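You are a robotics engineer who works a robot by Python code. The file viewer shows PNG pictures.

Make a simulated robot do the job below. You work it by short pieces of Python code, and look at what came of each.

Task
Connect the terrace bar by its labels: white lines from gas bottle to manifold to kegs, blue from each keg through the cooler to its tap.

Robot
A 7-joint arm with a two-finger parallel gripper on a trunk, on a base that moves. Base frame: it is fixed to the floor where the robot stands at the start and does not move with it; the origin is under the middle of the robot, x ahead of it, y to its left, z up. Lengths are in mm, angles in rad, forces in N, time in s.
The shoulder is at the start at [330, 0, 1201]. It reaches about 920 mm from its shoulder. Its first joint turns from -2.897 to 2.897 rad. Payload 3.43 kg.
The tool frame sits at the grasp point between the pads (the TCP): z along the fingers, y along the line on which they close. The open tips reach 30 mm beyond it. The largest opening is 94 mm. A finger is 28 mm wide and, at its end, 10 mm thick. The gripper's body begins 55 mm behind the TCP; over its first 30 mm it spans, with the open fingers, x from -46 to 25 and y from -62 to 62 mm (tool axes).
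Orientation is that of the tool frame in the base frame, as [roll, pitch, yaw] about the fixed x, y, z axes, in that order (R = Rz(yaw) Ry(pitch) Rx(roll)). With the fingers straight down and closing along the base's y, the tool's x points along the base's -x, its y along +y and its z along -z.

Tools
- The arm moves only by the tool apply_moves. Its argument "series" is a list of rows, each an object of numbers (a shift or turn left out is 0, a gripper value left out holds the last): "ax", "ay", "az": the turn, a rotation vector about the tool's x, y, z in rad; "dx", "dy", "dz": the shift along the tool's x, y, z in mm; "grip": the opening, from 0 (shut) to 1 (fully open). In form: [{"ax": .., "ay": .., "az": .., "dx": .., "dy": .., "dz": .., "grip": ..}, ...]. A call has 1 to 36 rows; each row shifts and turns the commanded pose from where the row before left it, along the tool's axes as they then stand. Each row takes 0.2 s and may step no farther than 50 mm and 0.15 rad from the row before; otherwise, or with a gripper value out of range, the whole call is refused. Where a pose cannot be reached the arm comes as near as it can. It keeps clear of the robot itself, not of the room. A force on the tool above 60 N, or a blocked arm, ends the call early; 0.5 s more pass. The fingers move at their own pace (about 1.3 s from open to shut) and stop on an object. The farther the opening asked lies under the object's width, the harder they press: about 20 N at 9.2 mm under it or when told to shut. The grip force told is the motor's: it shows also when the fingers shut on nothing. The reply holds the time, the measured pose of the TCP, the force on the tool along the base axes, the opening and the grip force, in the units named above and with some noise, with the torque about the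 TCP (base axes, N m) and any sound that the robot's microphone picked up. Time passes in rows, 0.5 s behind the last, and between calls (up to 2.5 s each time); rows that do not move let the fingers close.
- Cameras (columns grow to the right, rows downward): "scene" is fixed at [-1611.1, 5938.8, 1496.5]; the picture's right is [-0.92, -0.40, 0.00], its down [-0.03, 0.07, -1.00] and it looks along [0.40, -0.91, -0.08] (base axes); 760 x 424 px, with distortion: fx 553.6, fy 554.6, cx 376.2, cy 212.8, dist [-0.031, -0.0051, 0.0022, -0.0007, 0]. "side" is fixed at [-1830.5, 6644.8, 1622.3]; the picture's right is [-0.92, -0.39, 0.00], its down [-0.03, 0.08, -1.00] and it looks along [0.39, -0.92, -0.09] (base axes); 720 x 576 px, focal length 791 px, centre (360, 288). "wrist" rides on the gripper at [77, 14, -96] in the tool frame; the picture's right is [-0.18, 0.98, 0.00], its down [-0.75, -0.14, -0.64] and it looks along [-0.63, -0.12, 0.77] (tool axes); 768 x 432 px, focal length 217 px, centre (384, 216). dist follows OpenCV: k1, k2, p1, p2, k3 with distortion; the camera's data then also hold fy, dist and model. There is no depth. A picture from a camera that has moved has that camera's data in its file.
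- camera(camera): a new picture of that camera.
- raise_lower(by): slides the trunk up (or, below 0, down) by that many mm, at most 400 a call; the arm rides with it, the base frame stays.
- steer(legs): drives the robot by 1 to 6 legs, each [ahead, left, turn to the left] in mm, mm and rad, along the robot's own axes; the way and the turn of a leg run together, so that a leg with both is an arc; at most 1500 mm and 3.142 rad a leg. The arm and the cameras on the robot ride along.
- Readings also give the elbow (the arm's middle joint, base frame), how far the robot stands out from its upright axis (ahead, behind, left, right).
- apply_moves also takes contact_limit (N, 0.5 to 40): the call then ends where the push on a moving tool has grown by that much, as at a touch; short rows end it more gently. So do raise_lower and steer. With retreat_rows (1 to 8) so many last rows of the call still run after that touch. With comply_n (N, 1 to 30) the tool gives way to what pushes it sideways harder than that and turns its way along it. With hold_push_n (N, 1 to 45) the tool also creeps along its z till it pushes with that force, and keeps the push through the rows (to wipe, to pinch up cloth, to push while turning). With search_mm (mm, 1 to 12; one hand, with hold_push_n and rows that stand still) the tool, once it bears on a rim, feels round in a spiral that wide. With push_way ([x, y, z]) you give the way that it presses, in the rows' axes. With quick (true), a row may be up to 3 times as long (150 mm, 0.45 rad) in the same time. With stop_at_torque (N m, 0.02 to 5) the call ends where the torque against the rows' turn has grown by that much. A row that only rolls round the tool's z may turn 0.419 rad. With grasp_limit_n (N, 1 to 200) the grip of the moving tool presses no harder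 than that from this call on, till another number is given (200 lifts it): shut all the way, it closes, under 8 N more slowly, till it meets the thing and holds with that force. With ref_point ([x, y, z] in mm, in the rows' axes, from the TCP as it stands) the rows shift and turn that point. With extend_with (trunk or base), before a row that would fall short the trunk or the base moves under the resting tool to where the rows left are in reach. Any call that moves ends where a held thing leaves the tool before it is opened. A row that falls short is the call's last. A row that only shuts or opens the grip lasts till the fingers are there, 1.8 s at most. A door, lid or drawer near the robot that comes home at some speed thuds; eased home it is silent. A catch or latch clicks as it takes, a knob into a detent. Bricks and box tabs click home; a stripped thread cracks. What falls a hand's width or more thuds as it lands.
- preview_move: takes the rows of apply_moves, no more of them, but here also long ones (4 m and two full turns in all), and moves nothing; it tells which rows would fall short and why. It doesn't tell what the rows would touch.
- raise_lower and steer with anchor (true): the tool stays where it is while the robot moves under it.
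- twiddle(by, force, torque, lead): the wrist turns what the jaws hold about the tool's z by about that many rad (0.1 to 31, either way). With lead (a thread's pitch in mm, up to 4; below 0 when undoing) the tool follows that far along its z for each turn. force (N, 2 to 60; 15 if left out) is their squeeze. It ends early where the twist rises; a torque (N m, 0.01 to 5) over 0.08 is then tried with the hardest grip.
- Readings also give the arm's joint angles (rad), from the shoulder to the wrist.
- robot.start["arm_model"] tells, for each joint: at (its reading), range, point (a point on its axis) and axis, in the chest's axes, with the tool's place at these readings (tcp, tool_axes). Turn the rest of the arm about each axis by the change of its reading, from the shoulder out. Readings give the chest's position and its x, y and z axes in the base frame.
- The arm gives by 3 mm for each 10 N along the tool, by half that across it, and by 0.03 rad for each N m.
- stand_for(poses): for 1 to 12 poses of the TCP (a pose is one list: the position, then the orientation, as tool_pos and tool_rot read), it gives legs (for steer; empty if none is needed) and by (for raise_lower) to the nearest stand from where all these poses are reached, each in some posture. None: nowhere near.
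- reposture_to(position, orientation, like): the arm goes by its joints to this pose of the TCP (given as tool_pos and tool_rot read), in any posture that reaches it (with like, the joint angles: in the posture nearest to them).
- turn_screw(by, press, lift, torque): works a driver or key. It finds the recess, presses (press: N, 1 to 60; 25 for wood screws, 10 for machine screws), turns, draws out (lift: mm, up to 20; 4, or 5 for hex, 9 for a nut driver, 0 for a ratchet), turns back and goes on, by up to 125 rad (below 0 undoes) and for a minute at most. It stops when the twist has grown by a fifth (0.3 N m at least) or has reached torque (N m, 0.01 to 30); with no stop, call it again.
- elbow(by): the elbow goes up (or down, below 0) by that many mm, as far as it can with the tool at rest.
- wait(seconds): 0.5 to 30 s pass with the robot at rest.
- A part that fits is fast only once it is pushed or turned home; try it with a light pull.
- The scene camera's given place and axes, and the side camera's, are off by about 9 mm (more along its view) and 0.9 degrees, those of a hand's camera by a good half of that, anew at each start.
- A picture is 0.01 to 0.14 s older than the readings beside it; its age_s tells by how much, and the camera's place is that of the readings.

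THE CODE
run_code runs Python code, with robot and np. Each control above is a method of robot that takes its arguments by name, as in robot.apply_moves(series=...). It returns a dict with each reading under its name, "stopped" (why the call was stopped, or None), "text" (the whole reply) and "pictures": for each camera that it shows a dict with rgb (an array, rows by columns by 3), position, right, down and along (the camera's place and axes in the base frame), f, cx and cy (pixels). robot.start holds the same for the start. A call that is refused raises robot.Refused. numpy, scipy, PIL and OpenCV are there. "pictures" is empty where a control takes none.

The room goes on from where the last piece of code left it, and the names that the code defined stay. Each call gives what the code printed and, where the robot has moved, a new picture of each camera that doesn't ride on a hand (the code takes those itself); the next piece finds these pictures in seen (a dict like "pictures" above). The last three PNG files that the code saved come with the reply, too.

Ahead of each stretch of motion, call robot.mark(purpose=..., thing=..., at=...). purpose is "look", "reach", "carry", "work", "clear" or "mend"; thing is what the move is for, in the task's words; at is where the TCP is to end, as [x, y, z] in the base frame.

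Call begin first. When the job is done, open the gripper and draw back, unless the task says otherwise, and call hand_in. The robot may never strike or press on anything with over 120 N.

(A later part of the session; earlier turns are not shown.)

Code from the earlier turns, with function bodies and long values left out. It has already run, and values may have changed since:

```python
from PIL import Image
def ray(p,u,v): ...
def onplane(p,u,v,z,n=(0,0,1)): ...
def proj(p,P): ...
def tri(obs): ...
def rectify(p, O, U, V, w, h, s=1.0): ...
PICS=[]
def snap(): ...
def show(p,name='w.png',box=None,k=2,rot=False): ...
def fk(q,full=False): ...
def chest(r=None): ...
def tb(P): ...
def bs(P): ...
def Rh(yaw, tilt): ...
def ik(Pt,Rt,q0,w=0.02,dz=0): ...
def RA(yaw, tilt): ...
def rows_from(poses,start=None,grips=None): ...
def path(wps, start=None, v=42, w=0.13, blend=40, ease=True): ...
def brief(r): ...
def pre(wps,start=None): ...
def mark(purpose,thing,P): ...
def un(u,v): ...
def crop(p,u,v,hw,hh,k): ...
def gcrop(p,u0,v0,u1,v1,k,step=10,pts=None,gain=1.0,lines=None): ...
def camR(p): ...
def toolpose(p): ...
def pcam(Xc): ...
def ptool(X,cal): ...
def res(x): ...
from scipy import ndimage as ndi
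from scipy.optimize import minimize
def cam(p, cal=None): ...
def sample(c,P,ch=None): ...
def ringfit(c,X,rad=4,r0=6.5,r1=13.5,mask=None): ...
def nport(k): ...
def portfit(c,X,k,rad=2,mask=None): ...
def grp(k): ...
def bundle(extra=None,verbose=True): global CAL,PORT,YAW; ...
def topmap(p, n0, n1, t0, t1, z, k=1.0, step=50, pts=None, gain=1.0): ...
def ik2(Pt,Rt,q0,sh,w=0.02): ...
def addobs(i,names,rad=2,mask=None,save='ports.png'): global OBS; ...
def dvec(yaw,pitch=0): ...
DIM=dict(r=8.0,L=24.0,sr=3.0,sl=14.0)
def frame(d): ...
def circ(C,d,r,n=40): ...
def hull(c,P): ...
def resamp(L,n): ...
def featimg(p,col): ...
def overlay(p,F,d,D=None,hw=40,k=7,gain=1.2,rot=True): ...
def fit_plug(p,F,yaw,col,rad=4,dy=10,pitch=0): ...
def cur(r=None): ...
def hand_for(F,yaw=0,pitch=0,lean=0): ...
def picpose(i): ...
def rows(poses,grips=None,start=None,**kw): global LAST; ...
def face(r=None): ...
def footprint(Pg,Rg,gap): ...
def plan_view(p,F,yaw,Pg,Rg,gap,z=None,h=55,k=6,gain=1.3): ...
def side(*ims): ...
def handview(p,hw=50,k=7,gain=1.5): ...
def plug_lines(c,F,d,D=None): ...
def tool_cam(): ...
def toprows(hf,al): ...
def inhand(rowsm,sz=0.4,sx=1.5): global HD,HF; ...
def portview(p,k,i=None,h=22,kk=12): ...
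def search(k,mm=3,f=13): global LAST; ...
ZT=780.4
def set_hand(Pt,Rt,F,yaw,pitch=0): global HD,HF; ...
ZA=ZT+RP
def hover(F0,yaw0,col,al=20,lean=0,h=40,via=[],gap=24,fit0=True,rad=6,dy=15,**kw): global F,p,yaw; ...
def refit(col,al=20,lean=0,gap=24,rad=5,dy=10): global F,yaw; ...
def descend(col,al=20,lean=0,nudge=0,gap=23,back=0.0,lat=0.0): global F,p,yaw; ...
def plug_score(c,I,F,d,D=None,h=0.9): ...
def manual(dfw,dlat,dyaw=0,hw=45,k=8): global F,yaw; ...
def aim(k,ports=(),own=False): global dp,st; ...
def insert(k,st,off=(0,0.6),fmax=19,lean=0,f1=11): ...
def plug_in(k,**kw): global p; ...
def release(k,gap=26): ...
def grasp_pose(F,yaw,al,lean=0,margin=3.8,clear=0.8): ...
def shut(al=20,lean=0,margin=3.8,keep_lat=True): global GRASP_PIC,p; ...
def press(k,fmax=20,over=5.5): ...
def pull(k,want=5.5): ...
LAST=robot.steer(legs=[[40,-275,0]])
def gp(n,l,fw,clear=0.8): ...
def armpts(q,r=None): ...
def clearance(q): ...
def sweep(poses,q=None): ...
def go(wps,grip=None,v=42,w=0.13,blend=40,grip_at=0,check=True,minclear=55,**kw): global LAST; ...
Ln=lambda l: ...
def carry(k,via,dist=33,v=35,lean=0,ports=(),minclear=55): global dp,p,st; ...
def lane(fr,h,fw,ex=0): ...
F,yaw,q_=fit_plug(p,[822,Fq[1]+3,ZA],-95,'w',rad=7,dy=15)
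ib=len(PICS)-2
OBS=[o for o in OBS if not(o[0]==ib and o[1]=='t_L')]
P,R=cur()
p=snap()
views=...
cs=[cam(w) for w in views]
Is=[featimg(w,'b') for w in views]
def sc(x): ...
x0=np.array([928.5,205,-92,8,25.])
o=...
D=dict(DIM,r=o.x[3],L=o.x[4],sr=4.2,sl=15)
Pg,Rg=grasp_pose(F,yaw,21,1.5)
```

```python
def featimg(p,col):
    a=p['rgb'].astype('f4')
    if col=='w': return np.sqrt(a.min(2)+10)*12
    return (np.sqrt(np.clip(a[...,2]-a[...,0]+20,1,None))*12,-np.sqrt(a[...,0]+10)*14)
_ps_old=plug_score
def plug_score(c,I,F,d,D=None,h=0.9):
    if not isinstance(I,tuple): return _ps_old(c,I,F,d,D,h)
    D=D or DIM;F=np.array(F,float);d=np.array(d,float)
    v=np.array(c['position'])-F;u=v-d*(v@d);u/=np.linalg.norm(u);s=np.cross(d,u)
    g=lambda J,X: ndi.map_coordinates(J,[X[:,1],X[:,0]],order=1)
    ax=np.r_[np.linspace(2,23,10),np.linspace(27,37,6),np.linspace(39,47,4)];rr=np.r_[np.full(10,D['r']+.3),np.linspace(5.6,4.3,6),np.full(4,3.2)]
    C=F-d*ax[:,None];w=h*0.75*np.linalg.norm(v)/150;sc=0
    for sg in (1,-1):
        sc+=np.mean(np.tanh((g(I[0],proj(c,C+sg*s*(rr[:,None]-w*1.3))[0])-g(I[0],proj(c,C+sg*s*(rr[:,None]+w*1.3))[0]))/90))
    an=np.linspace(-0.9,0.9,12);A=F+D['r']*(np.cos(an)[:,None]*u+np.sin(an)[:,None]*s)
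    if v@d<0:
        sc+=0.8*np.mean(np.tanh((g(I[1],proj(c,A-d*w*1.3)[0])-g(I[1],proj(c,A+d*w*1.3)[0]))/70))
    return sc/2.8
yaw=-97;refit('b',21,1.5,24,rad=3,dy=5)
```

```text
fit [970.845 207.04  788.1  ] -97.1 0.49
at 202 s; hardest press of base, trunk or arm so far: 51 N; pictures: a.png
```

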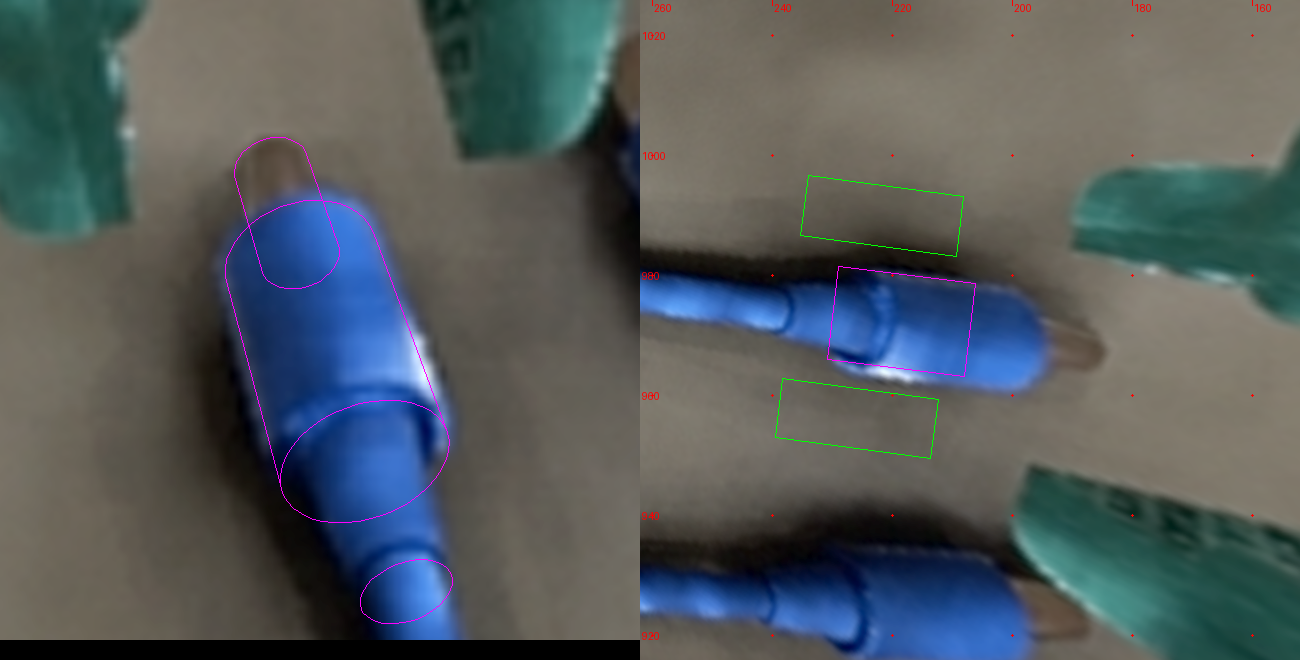

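```python
_fit_old=fit_plug
def fit_plug(p,F,yaw,col,rad=4,dy=10,pitch=0):
    F_,y_,q_=_fit_old(p,F,yaw,col,rad,dy,pitch)
    if col=='b': F_=F_+dvec(y_)*0.9
    return F_,y_,q_
F=F+dvec(yaw)*0.9
descend('b',al=21,lean=1.5,gap=24)
print(clearance(np.array(LAST['joint angles'])))
if not LAST['stopped']: shut(al=21,lean=1.5,margin=4.3)
```

```text
t 204.7 P [974. 234. 814.] z [-0.023 -0.359 -0.933] y [ 0.992 -0.127  0.025] F [-0.9 -0.   0.8] gap 24.1 gf 0.0 stop None
   q [-1.204, 0.684, 1.798, 1.644, -0.993, -1.306, 1.161] elbow [ 732.  528. 1042.] trunk [-530.0, 80.0]
   >> joints allow a turn about the tool's z of: [2.094, -4.712]
   >> hardest press of base, trunk or arm so far: 51 N
   >> stops so far: 1
fit [970.13  206.077 788.1  ] -97.4 0.31 moved [ 0.1 -0.6] FN 27.8 FZ 26.6 lat -0.0
(np.float64(63.4), 'f1-fe', 'cooler')
shift [ 0.  0. -0.]
t 205.5 P [974.  234.6 814.4] z [-0.019 -0.36  -0.933] y [ 0.993 -0.118  0.025] F [-0.2 -0.7  0. ] gap 14.6 gf 19.7 stop None
   q [-1.208, 0.682, 1.798, 1.648, -0.99, -1.306, 1.152] elbow [ 729.  525. 1044.] trunk [-530.0, 80.0]
   >> mean force: [-0.12, 0.04, 0.25]
   >> joints allow a turn about the tool's z of: [2.094, -4.712]
   >> hardest press of base, trunk or arm so far: 51 N
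   >> stops so far: 1
hand [-16.417  -0.3    34.742] alpha 21.0 FN 27.8 margin 4.0 FZ 26.6
model rows [200.388 179.66  161.117]
at 206 s; hardest press of base, trunk or arm so far: 51 N; pictures: scene, side, b.png, a.png
```

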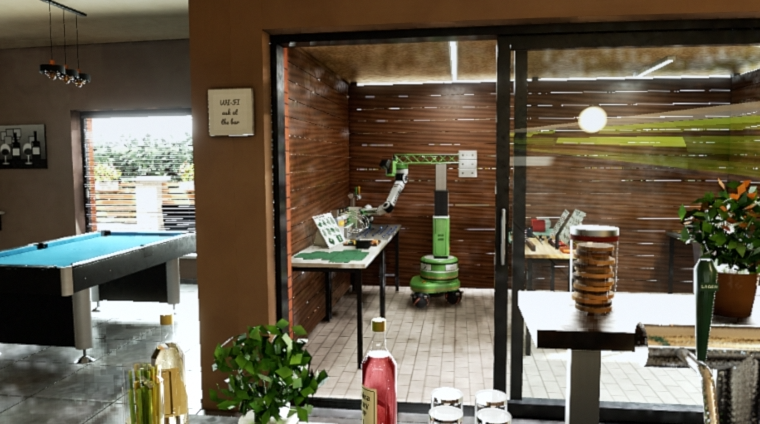

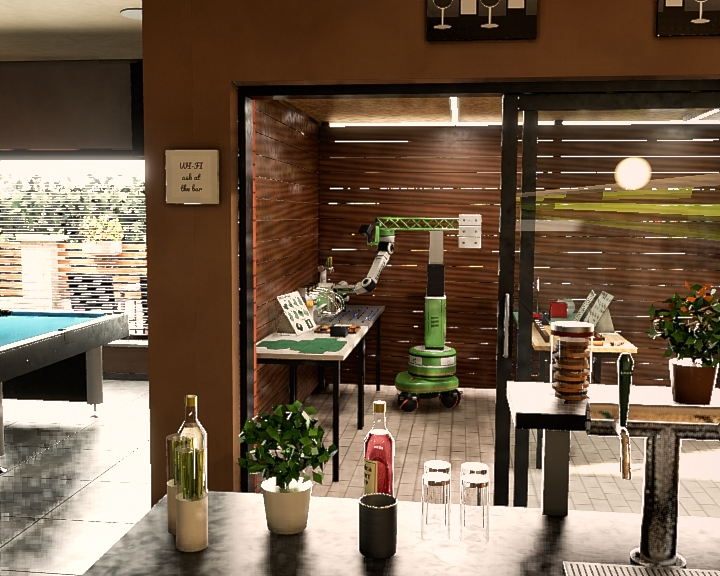

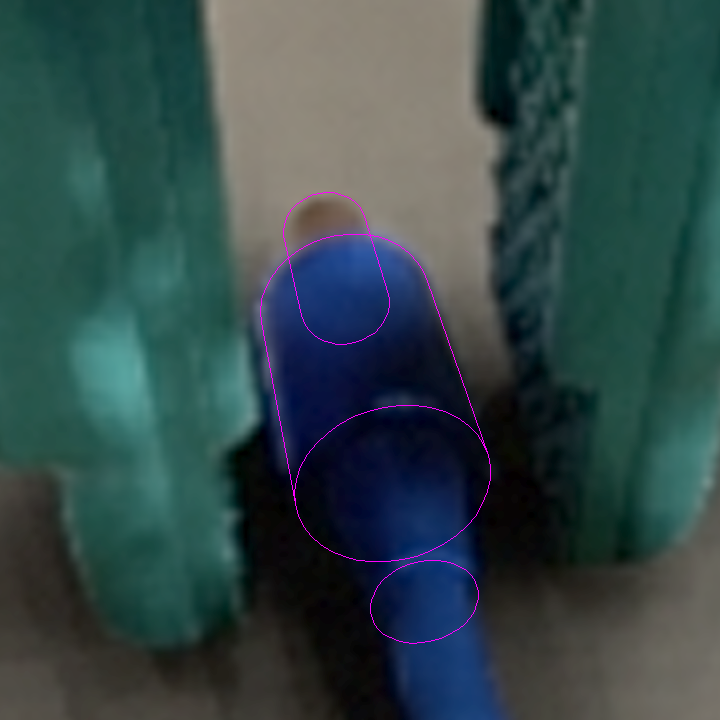

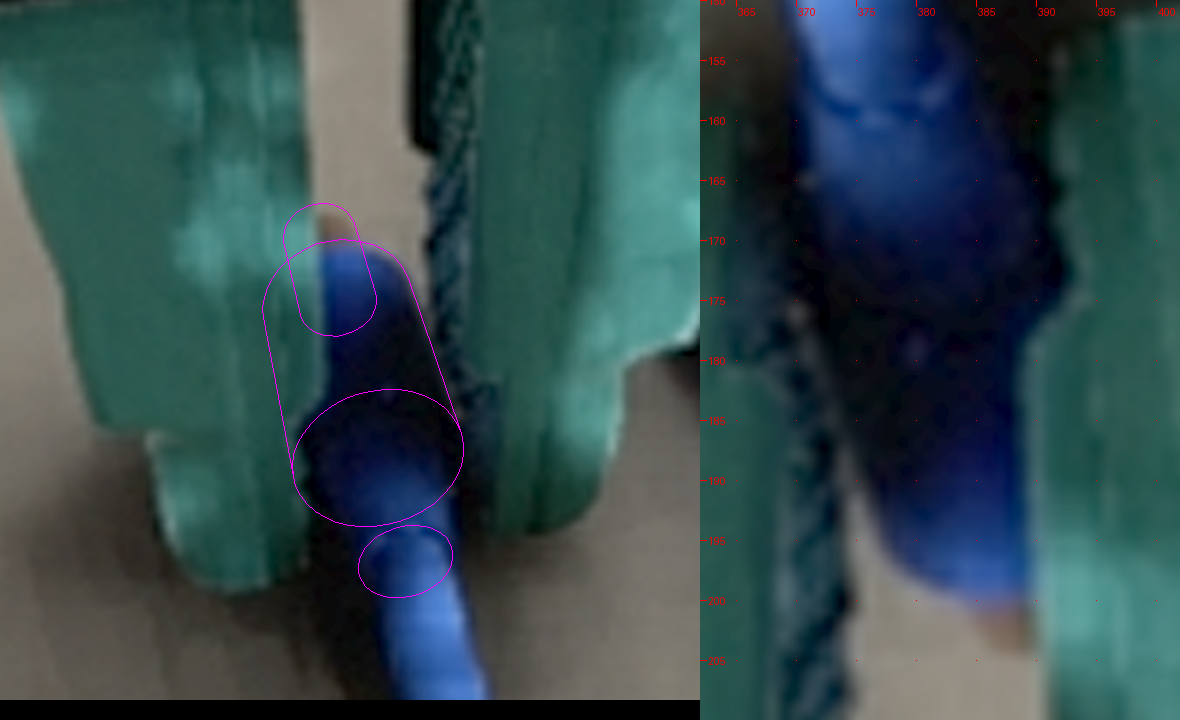

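```python
print(cur(),HF,HD,PORT)
```

```text
(array([973.977, 234.562, 814.4  ]), array([[ 0.119,  0.993, -0.019],
       [ 0.925, -0.118, -0.36 ],
       [-0.36 ,  0.025, -0.933]])) [-16.417   0.1    34.742] [-0.934  0.     0.358] {'bottle': array([1158.311,  969.121, 1003.649]), 'cin_C': array([1074.85 ,  202.514,  919.486]), 'cin_L': array([1074.917,  277.629,  919.486]), 'cin_S': array([1074.983,  352.595,  919.486]), 'cout_C': array([1074.792,  137.216,  829.375]), 'cout_L': array([1074.859,  212.284,  829.375]), 'cout_S': array([1074.926,  287.486,  829.375]), 'kC_gas': array([1154.835,  535.143, 1002.908]), 'kC_out': array([1154.787,  481.101, 1002.908]), 'kL_gas': array([1155.111,  844.895, 1002.908]), 'kL_out': array([1155.063,  790.977, 1002.908]), 'kS_gas': array([1154.973,  690.087, 1002.908]), 'kS_out': array([1154.925,  635.951, 1002.908]), 'm_C': array([1075.209,  547.858,  824.65 ]), 'm_L': array([1075.414,  778.137,  824.65 ]), 'm_S': array([1075.311,  663.022,  824.65 ]), 'm_in': array([1075.516,  893.05 ,  824.65 ]), 't_C': array([1072.253,    1.466,  831.219]), 't_L': array([1072.112, -156.655,  831.219]), 't_S': array([1072.182,  -78.199,  831.219])}
at 206 s; hardest press of base, trunk or arm so far: 51 N; pictures: none, as the robot has not moved
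```

```python
inhand([200.0,179.5,160.5],sz=0.7);HF[1]=0.1
show(PICS[-1],rot=True,k=1.5)
Image.fromarray(seen['scene']['rgb']).resize((1520,848)).save('s.png')
Image.fromarray(seen['side']['rgb']).resize((1440,1152)).save('s2.png')
```

```text
fwd,up,nose down [-0.394 -0.017  0.052] res [ 0.076 -0.227  0.158]
alpha 21.1 FN 27.4 margin 3.6
at 206 s; hardest press of base, trunk or arm so far: 51 N; pictures: w.png, s.png, s2.png
```

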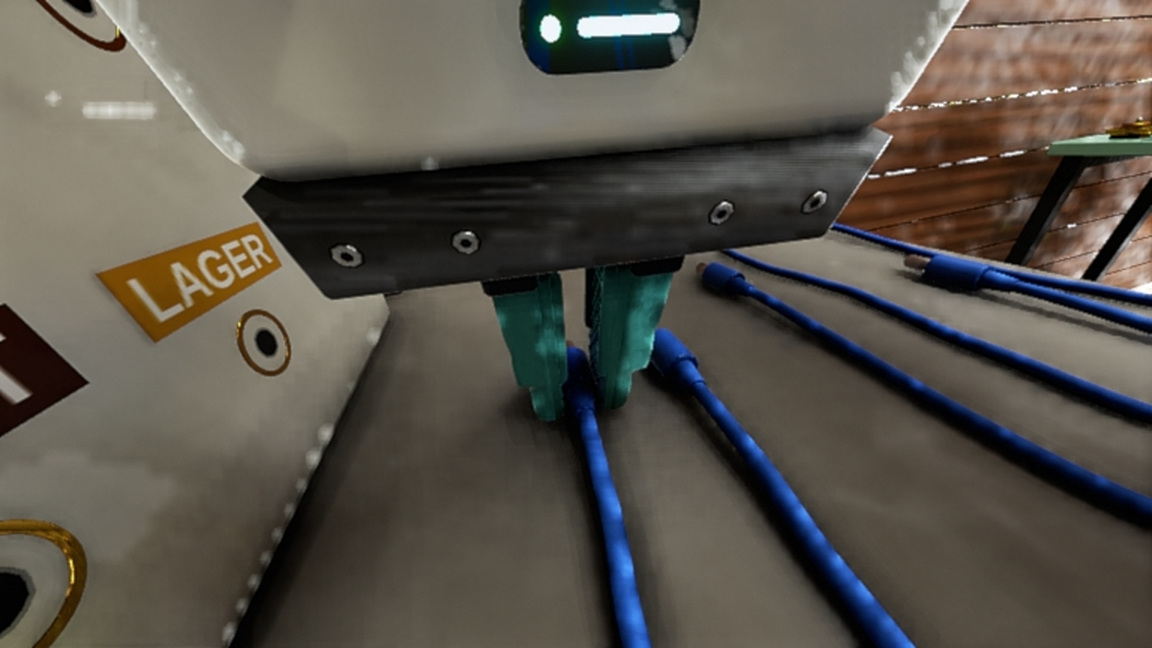

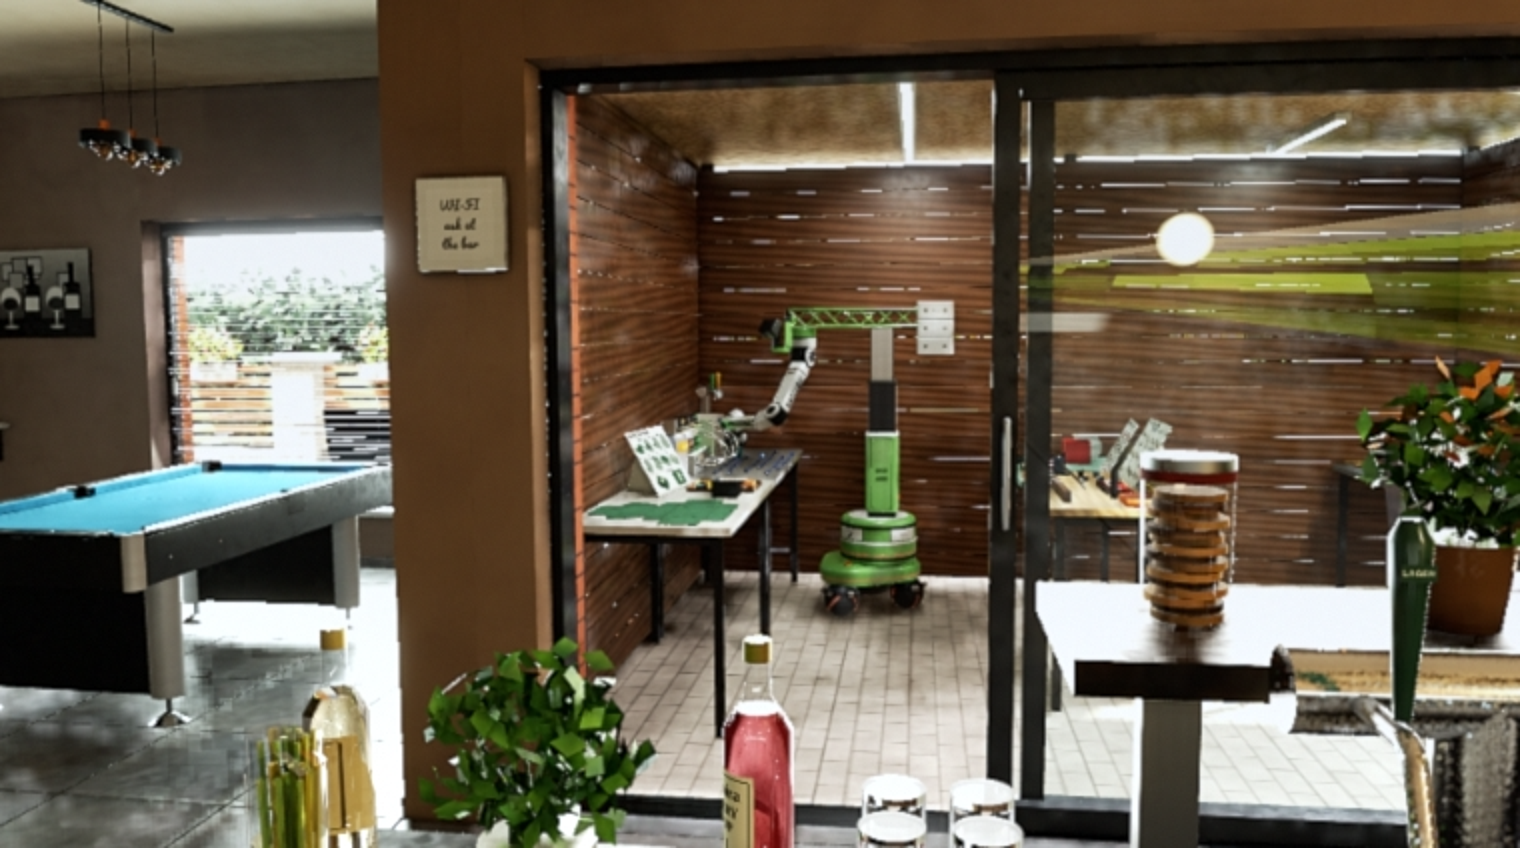

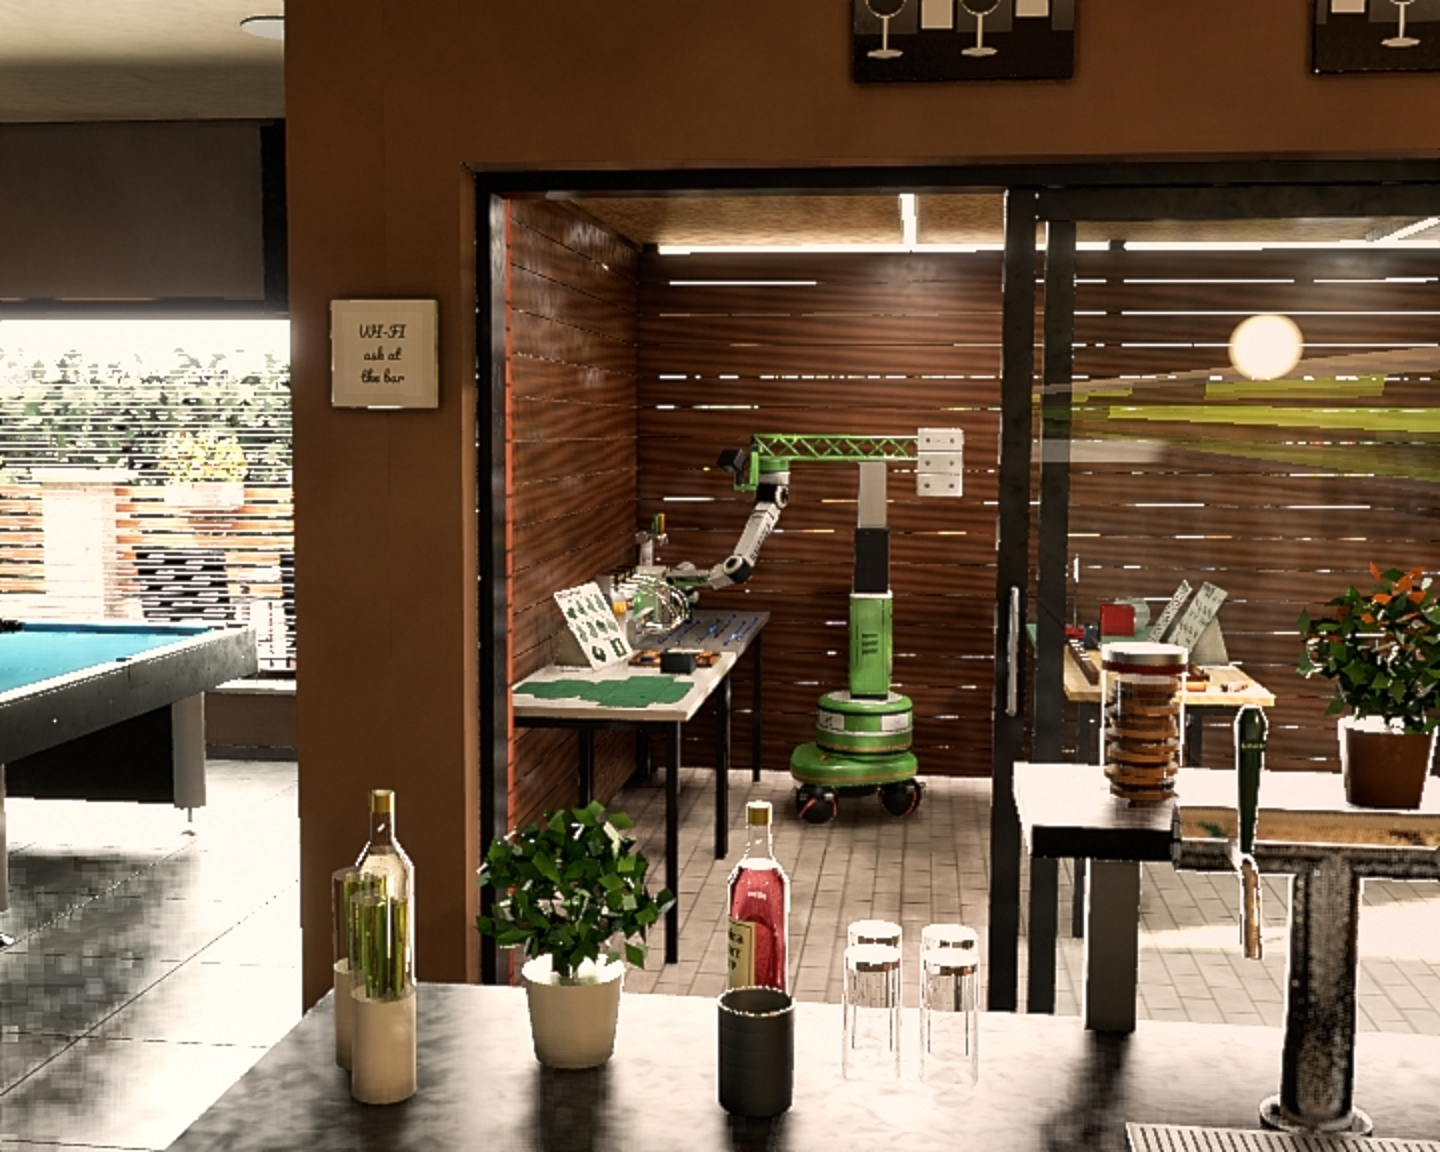

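```python
via=[hand_for([962,175,836],yaw=-92),hand_for([968,-10,840],yaw=-55),hand_for([1003,-140,835],yaw=-10)]
print(sweep(path(via+[hand_for(PORT['t_L']-[33,0,0])]))[0])
carry('t_L',via,ports=['t_S'],minclear=50)
```

```text
(np.float64(63.8), 'f1-fe', 'cooler')
home clearance (np.float64(74.2), 'f1-fe', 'taps')
clearance (np.float64(63.7), 'f1-fe', 'cooler')
t 209.4 P [1009.3 -158.3  857.6] z [ 0.362 -0.006 -0.932] y [ 0.003  1.    -0.005] F [-0.1  0.8 -0.3] gap 14.6 gf 19.4 stop None
   q [0.525, 0.754, 0.724, 1.023, -0.14, -1.468, -1.141] elbow [ 836.  164. 1084.] trunk [-530.0, 80.0]
   >> joints allow a turn about the tool's z of: [4.538, -2.094]
   >> hardest press of base, trunk or arm so far: 51 N
   >> stops so far: 1
   clear now (np.float64(116.1), 'fe-wc', 'taps')
t_S [-3.88 -0.22] 1281 
t_L [1073.646 -160.105  830.186] face-port [-36.686   3.862   0.643] dir [ 1.    -0.004 -0.001] dp [-0.002  0.045  0.027 -0.    -0.    -0.   ]
model rows [200.073 179.267 160.648]
at 210 s; hardest press of base, trunk or arm so far: 51 N; pictures: scene, side, w.png, a.png
```

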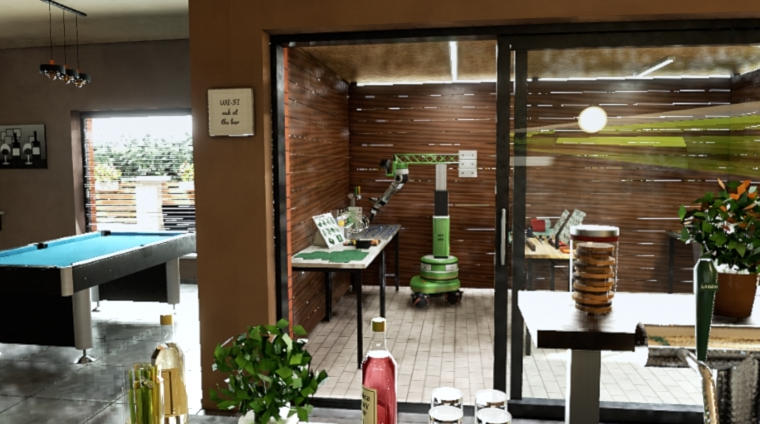

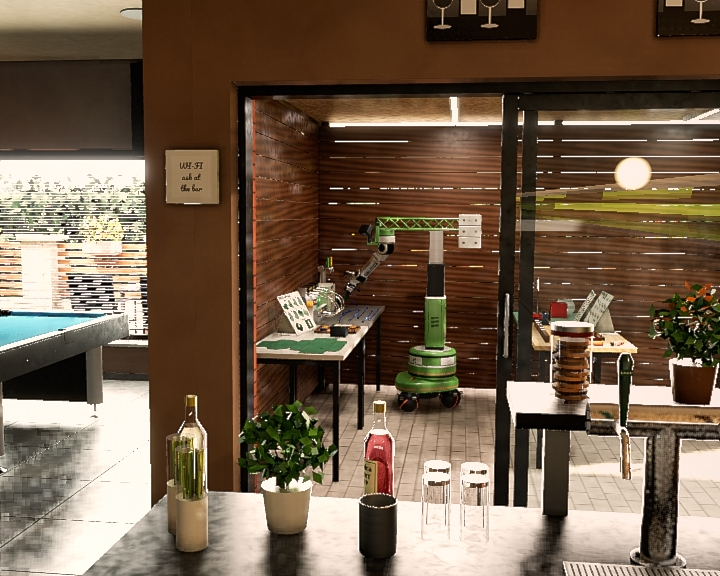

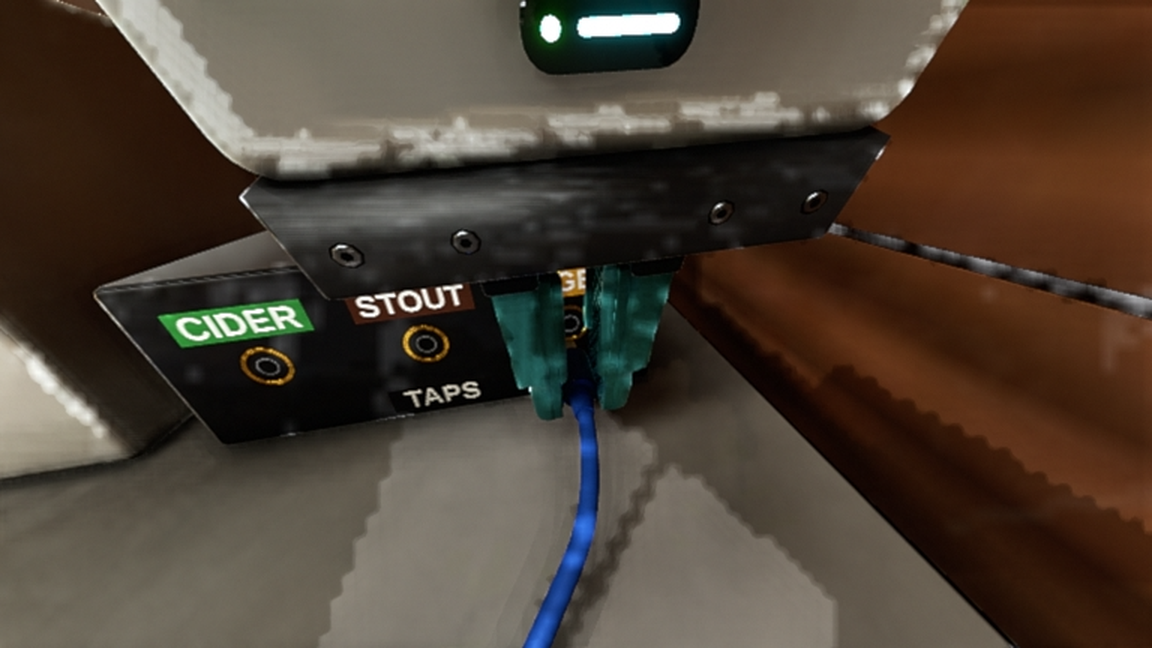

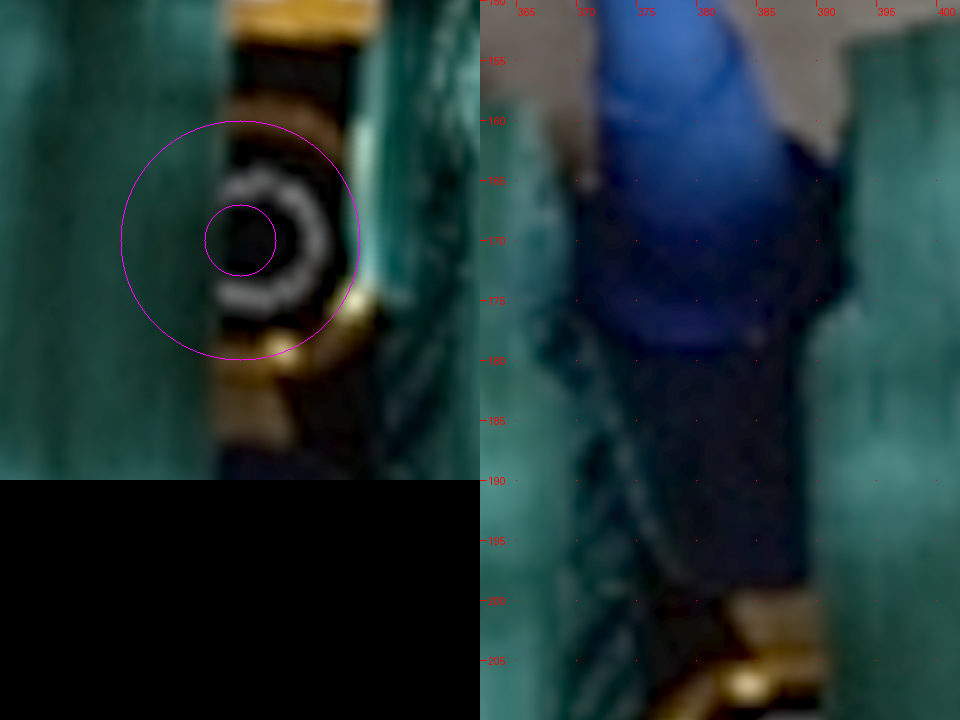

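```python
i=len(PICS)-1
addobs(i,['t_C','t_S'],rad=4,save='ports.png')
aim('t_L'); print({k:PORT[k] for k in ['t_C','t_S','t_L']})
print([(o[0],o[1]) for o in OBS if o[1].startswith('t_')])
```

```text
t_C [-0.37  0.04] 1113 
t_S [-0.04 -0.05] 1278 
t_L [1073.744 -160.167  830.152] face-port [-36.831   3.918   0.699] dir [ 1.    -0.003 -0.001] dp [-0.049  0.038  0.049 -0.    -0.    -0.   ]
model rows [200.07  179.264 160.647]
{'t_C': array([1073.882,   -1.342,  830.152]), 't_S': array([1073.813,  -81.405,  830.152]), 't_L': array([1073.744, -160.167,  830.152])}
[(2, 't_C'), (2, 't_S'), (2, 't_L'), (3, 't_C'), (3, 't_S'), (3, 't_L'), (58, 't_C'), (58, 't_S'), (67, 't_C'), (67, 't_S')]
at 210 s; hardest press of base, trunk or arm so far: 51 N; pictures: ports.png, a.png
```

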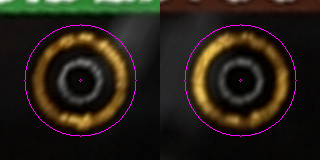

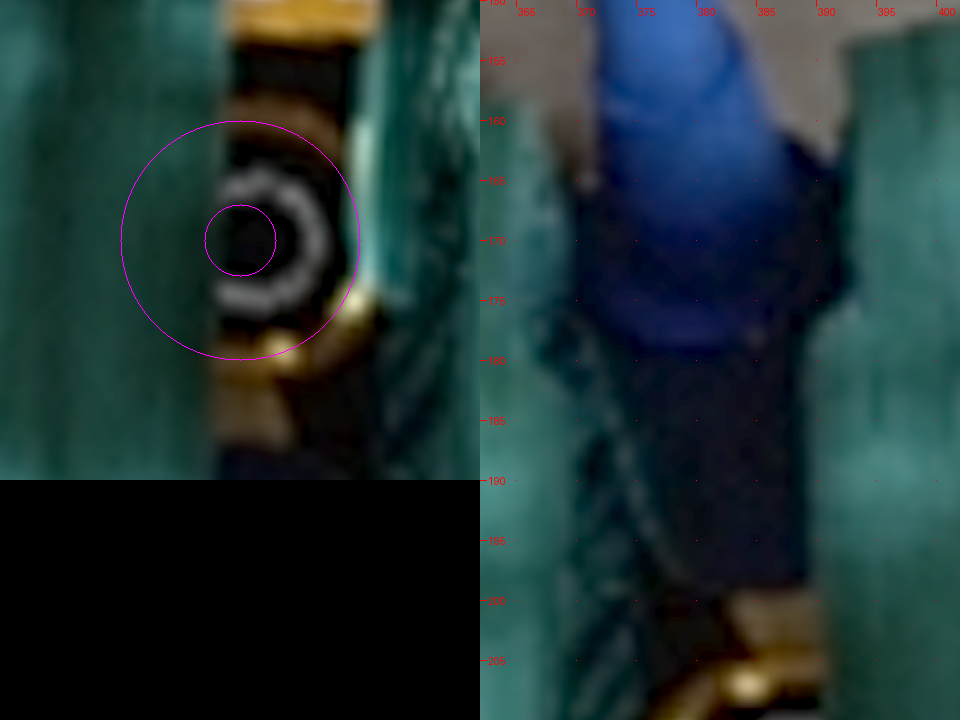

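```python
inhand([199.4,178.9,160.4],sz=0.7);HF[1]=0.1
plug_in('t_L',off=(-1.2,0.5))
```

```text
fwd,up,nose down [-0.568 -0.225  0.767] res [ 0.046  0.024 -0.023]
alpha 21.8 FN 27.2 margin 3.0
t 212.8 P [1041.  -161.9  856.8] z [ 0.364  0.005 -0.931] y [-0.005  1.     0.003] F [-7.6  1.7 -1.7] gap 14.6 gf 20.3 stop None
   q [0.565, 0.829, 0.674, 0.852, -0.145, -1.386, -1.101] elbow [ 846.  148. 1103.] trunk [-530.0, 80.0]
   >> joints allow a turn about the tool's z of: [4.363, -2.094]
   >> hardest press of base, trunk or arm so far: 51 N
   >> stops so far: 1
stage 1: face [-5.7 -1.4  0. ]
t 214.4 P [1047.5 -162.1  855.4] z [ 0.363  0.004 -0.932] y [-0.001  1.     0.004] F [-13.    1.   -0.2] gap 14.6 gf 20.1 stop None
   q [0.571, 0.841, 0.665, 0.822, -0.148, -1.368, -1.086] elbow [ 847.  142. 1111.] trunk [-530.0, 80.0]
   >> joints allow a turn about the tool's z of: [4.363, -2.094]
   >> heard: snap
   >> hardest press of base, trunk or arm so far: 51 N
   >> stops so far: 1
stage 2: face [ 0.7 -1.7 -1.4]
t 215.3 P [1047.2 -161.9  854.9] z [ 0.38   0.001 -0.925] y [-0.002  1.    -0.   ] F [ 1.6 -1.4 -0.4] gap 14.6 gf 20.4 stop None
   q [0.565, 0.831, 0.674, 0.845, -0.134, -1.37, -1.098] elbow [ 845.  147. 1109.] trunk [-530.0, 80.0]
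   >> mean force: [1.63, -1.28, -0.82]
   >> joints allow a turn about the tool's z of: [4.363, -2.094]
   >> hardest press of base, trunk or arm so far: 51 N
   >> stops so far: 1
pull 1.6 face [ 0.8 -1.6 -1.4]
OK [ 0.095 -0.641 -0.299]
at 215 s; hardest press of base, trunk or arm so far: 51 N; pictures: scene, side, b.png
```

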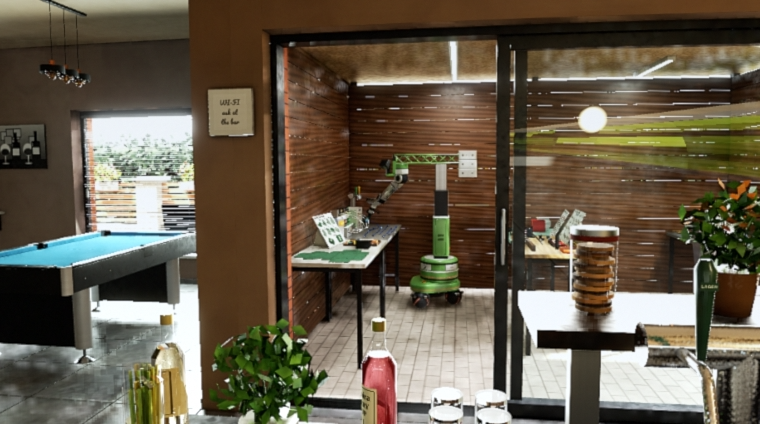

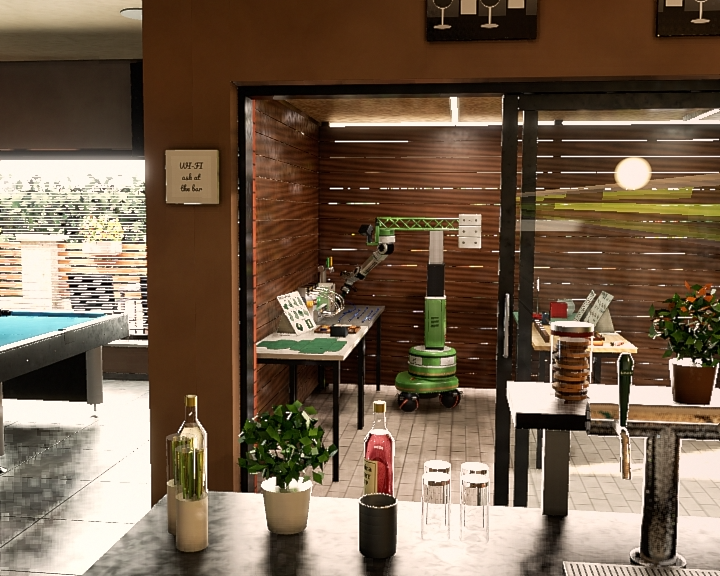

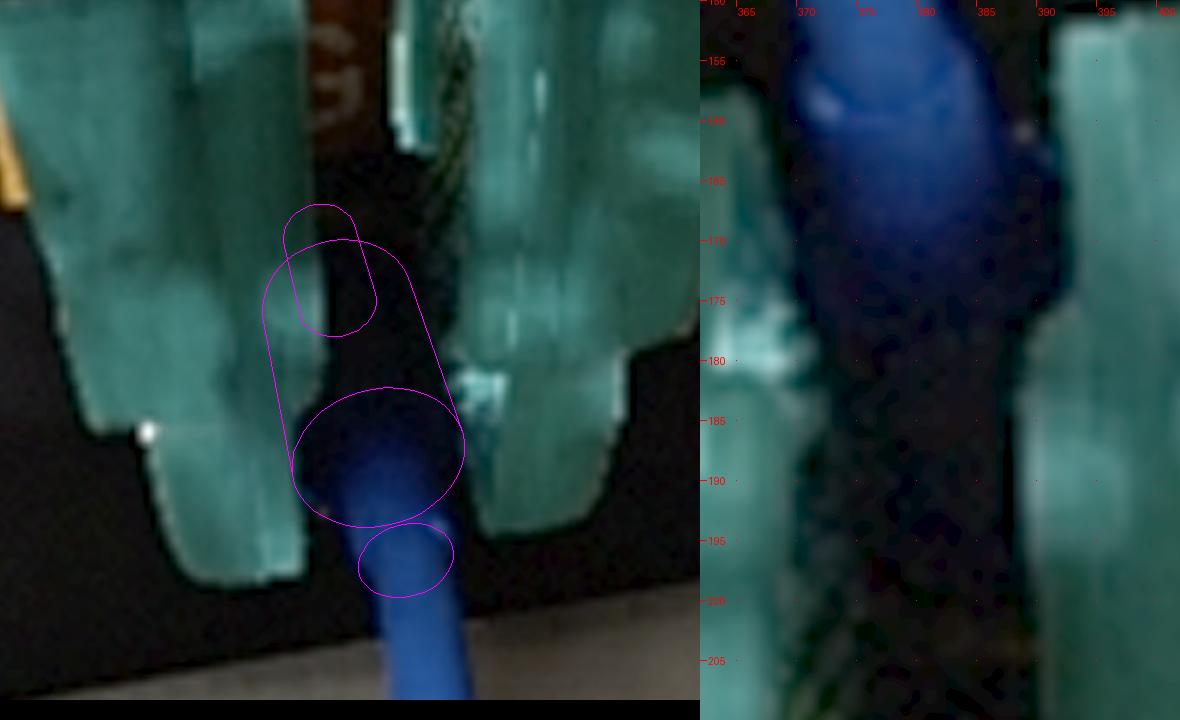

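```python
f=pull('t_L')
if f>3.5:
    release('t_L');P,R=cur()
    Pg,Rg=grasp_pose(np.array([928,208,ZA]),-93,21,0)
    mark('reach','second blue line plug',Pg)
    go([(P+[-15,0,55],R),(np.array([960,20,960]),RA(-45,21)),(Pg+[0,-50,130],RA(-88,21))],grip=23/94,minclear=50)
    p=snap();show(p,rot=True,k=1.5)
    Image.fromarray(topmap(p,680,1100,-260,400,ZA,k=1.8,gain=1.3)).save('a.png')
```

```text
t 216.2 P [1047.1 -161.9  854.9] z [ 0.382  0.001 -0.924] y [-0.002  1.    -0.   ] F [ 3.6 -2.6 -2.9] gap 14.6 gf 19.9 stop None
   q [0.564, 0.829, 0.674, 0.85, -0.133, -1.37, -1.098] elbow [ 846.  149. 1104.] trunk [-530.0, 80.0]
   >> mean force: [5.13, -1.31, -3.01]
   >> joints allow a turn about the tool's z of: [4.363, -2.094]
   >> hardest press of base, trunk or arm so far: 51 N
   >> stops so far: 1
pull 3.6 face [ 0.8 -1.6 -1.4]
t 217.1 P [1046.3 -162.7  855.9] z [ 0.382 -0.    -0.924] y [-0.  1. -0.] F [ 0.4 -0.4 -0.1] gap 25.7 gf 0.2 stop None
   q [0.565, 0.829, 0.674, 0.848, -0.133, -1.37, -1.1] elbow [ 846.  149. 1104.] trunk [-530.0, 80.0]
   >> joints allow a turn about the tool's z of: [4.363, -2.094]
   >> hardest press of base, trunk or arm so far: 51 N
   >> stops so far: 1
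clearance (np.float64(86.3), 'f1-fe', 'taps')
t 220.8 P [928.9 184.8 944.7] z [ 0.009 -0.356 -0.934] y [ 0.999  0.034 -0.003] F [ 0.1 -0.   0.1] gap 22.9 gf 0.0 stop None
   q [-1.18, 0.562, 1.607, 2.08, -0.888, -1.723, 0.742] elbow [ 718.  491. 1020.] trunk [-530.0, 80.0]
   >> joints allow a turn about the tool's z of: [3.316, -4.014]
   >> hardest press of base, trunk or arm so far: 51 N
   >> stops so far: 1
   clear now (np.float64(149.0), 'fe-wc', 'cooler')
at 221 s; hardest press of base, trunk or arm so far: 51 N; pictures: scene, side, w.png, a.png
```

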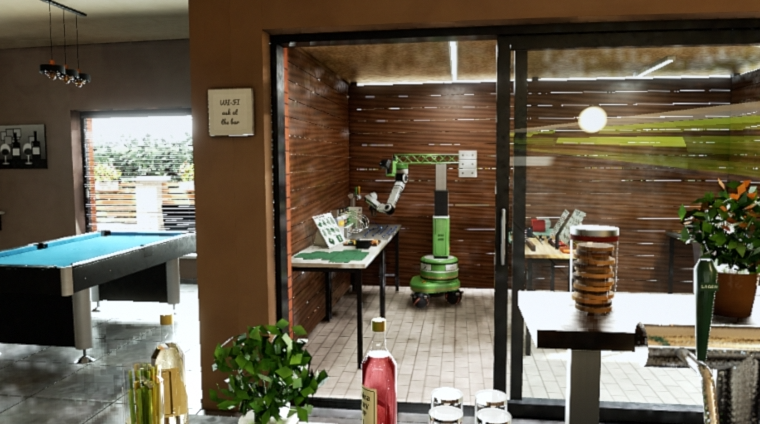

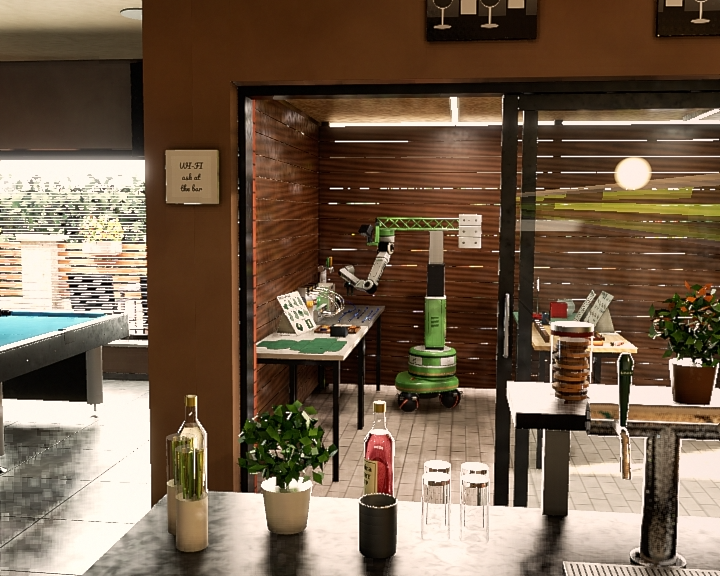

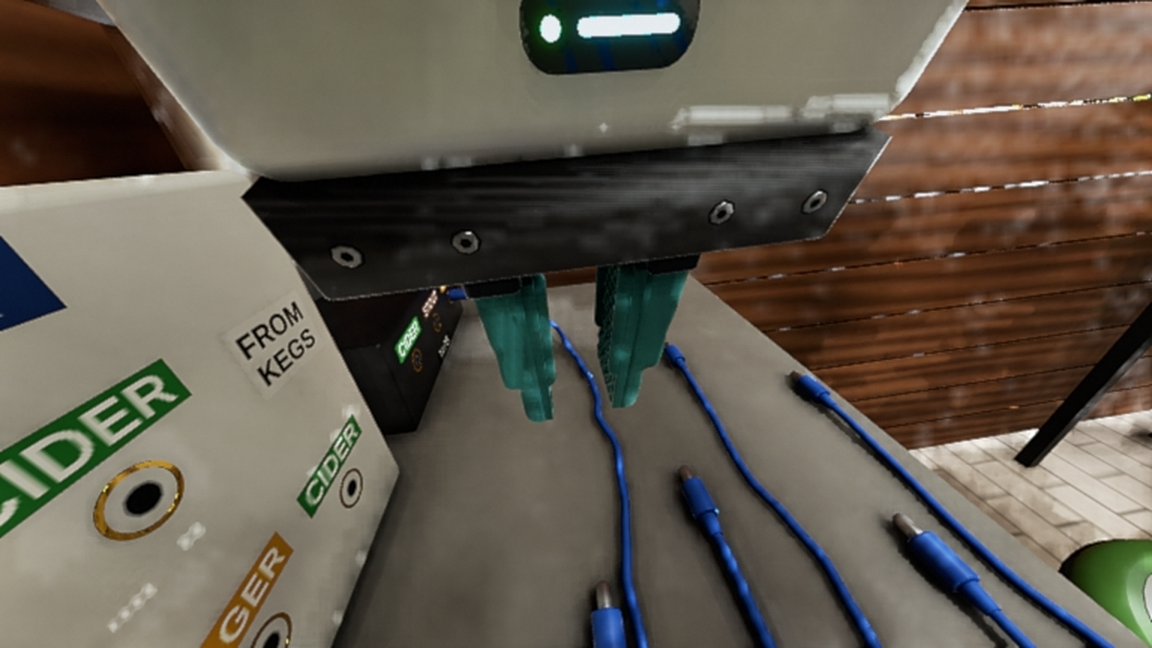

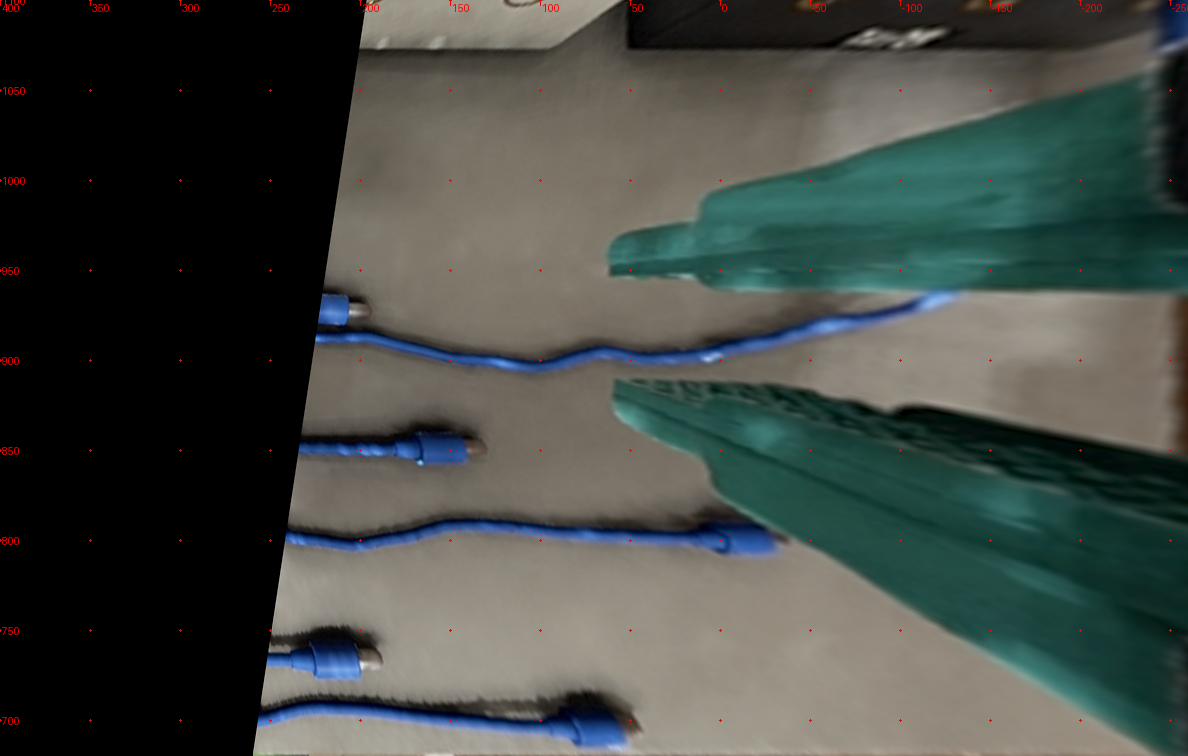

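```python
hover((928,207),-91,'b',al=19,gap=23,h=45,fit0=False,minclear=50)
Image.fromarray(topmap(p,820,1060,100,340,ZA,k=4,step=20,gain=1.3)).save('b.png')
```

```text
clearance (np.float64(109.8), 'f1-fe', 'cooler')
t 222.3 P [926.9 234.1 860.7] z [-0.012 -0.321 -0.947] y [ 1.    -0.02  -0.006] F [ 0.5 -0.4  0.4] gap 22.9 gf 0.1 stop None
   q [-1.401, 0.616, 1.855, 1.922, -0.867, -1.518, 0.97] elbow [ 684.  517. 1027.] trunk [-530.0, 80.0]
   >> joints allow a turn about the tool's z of: [2.793, -4.363]
   >> hardest press of base, trunk or arm so far: 51 N
   >> stops so far: 1
   clear now (np.float64(110.8), 'fe-wc', 'cooler')
fit [928.816 208.41  788.1  ] -92.7 0.48
at 222 s; hardest press of base, trunk or arm so far: 51 N; pictures: scene, side, w.png, a.png, b.png
```

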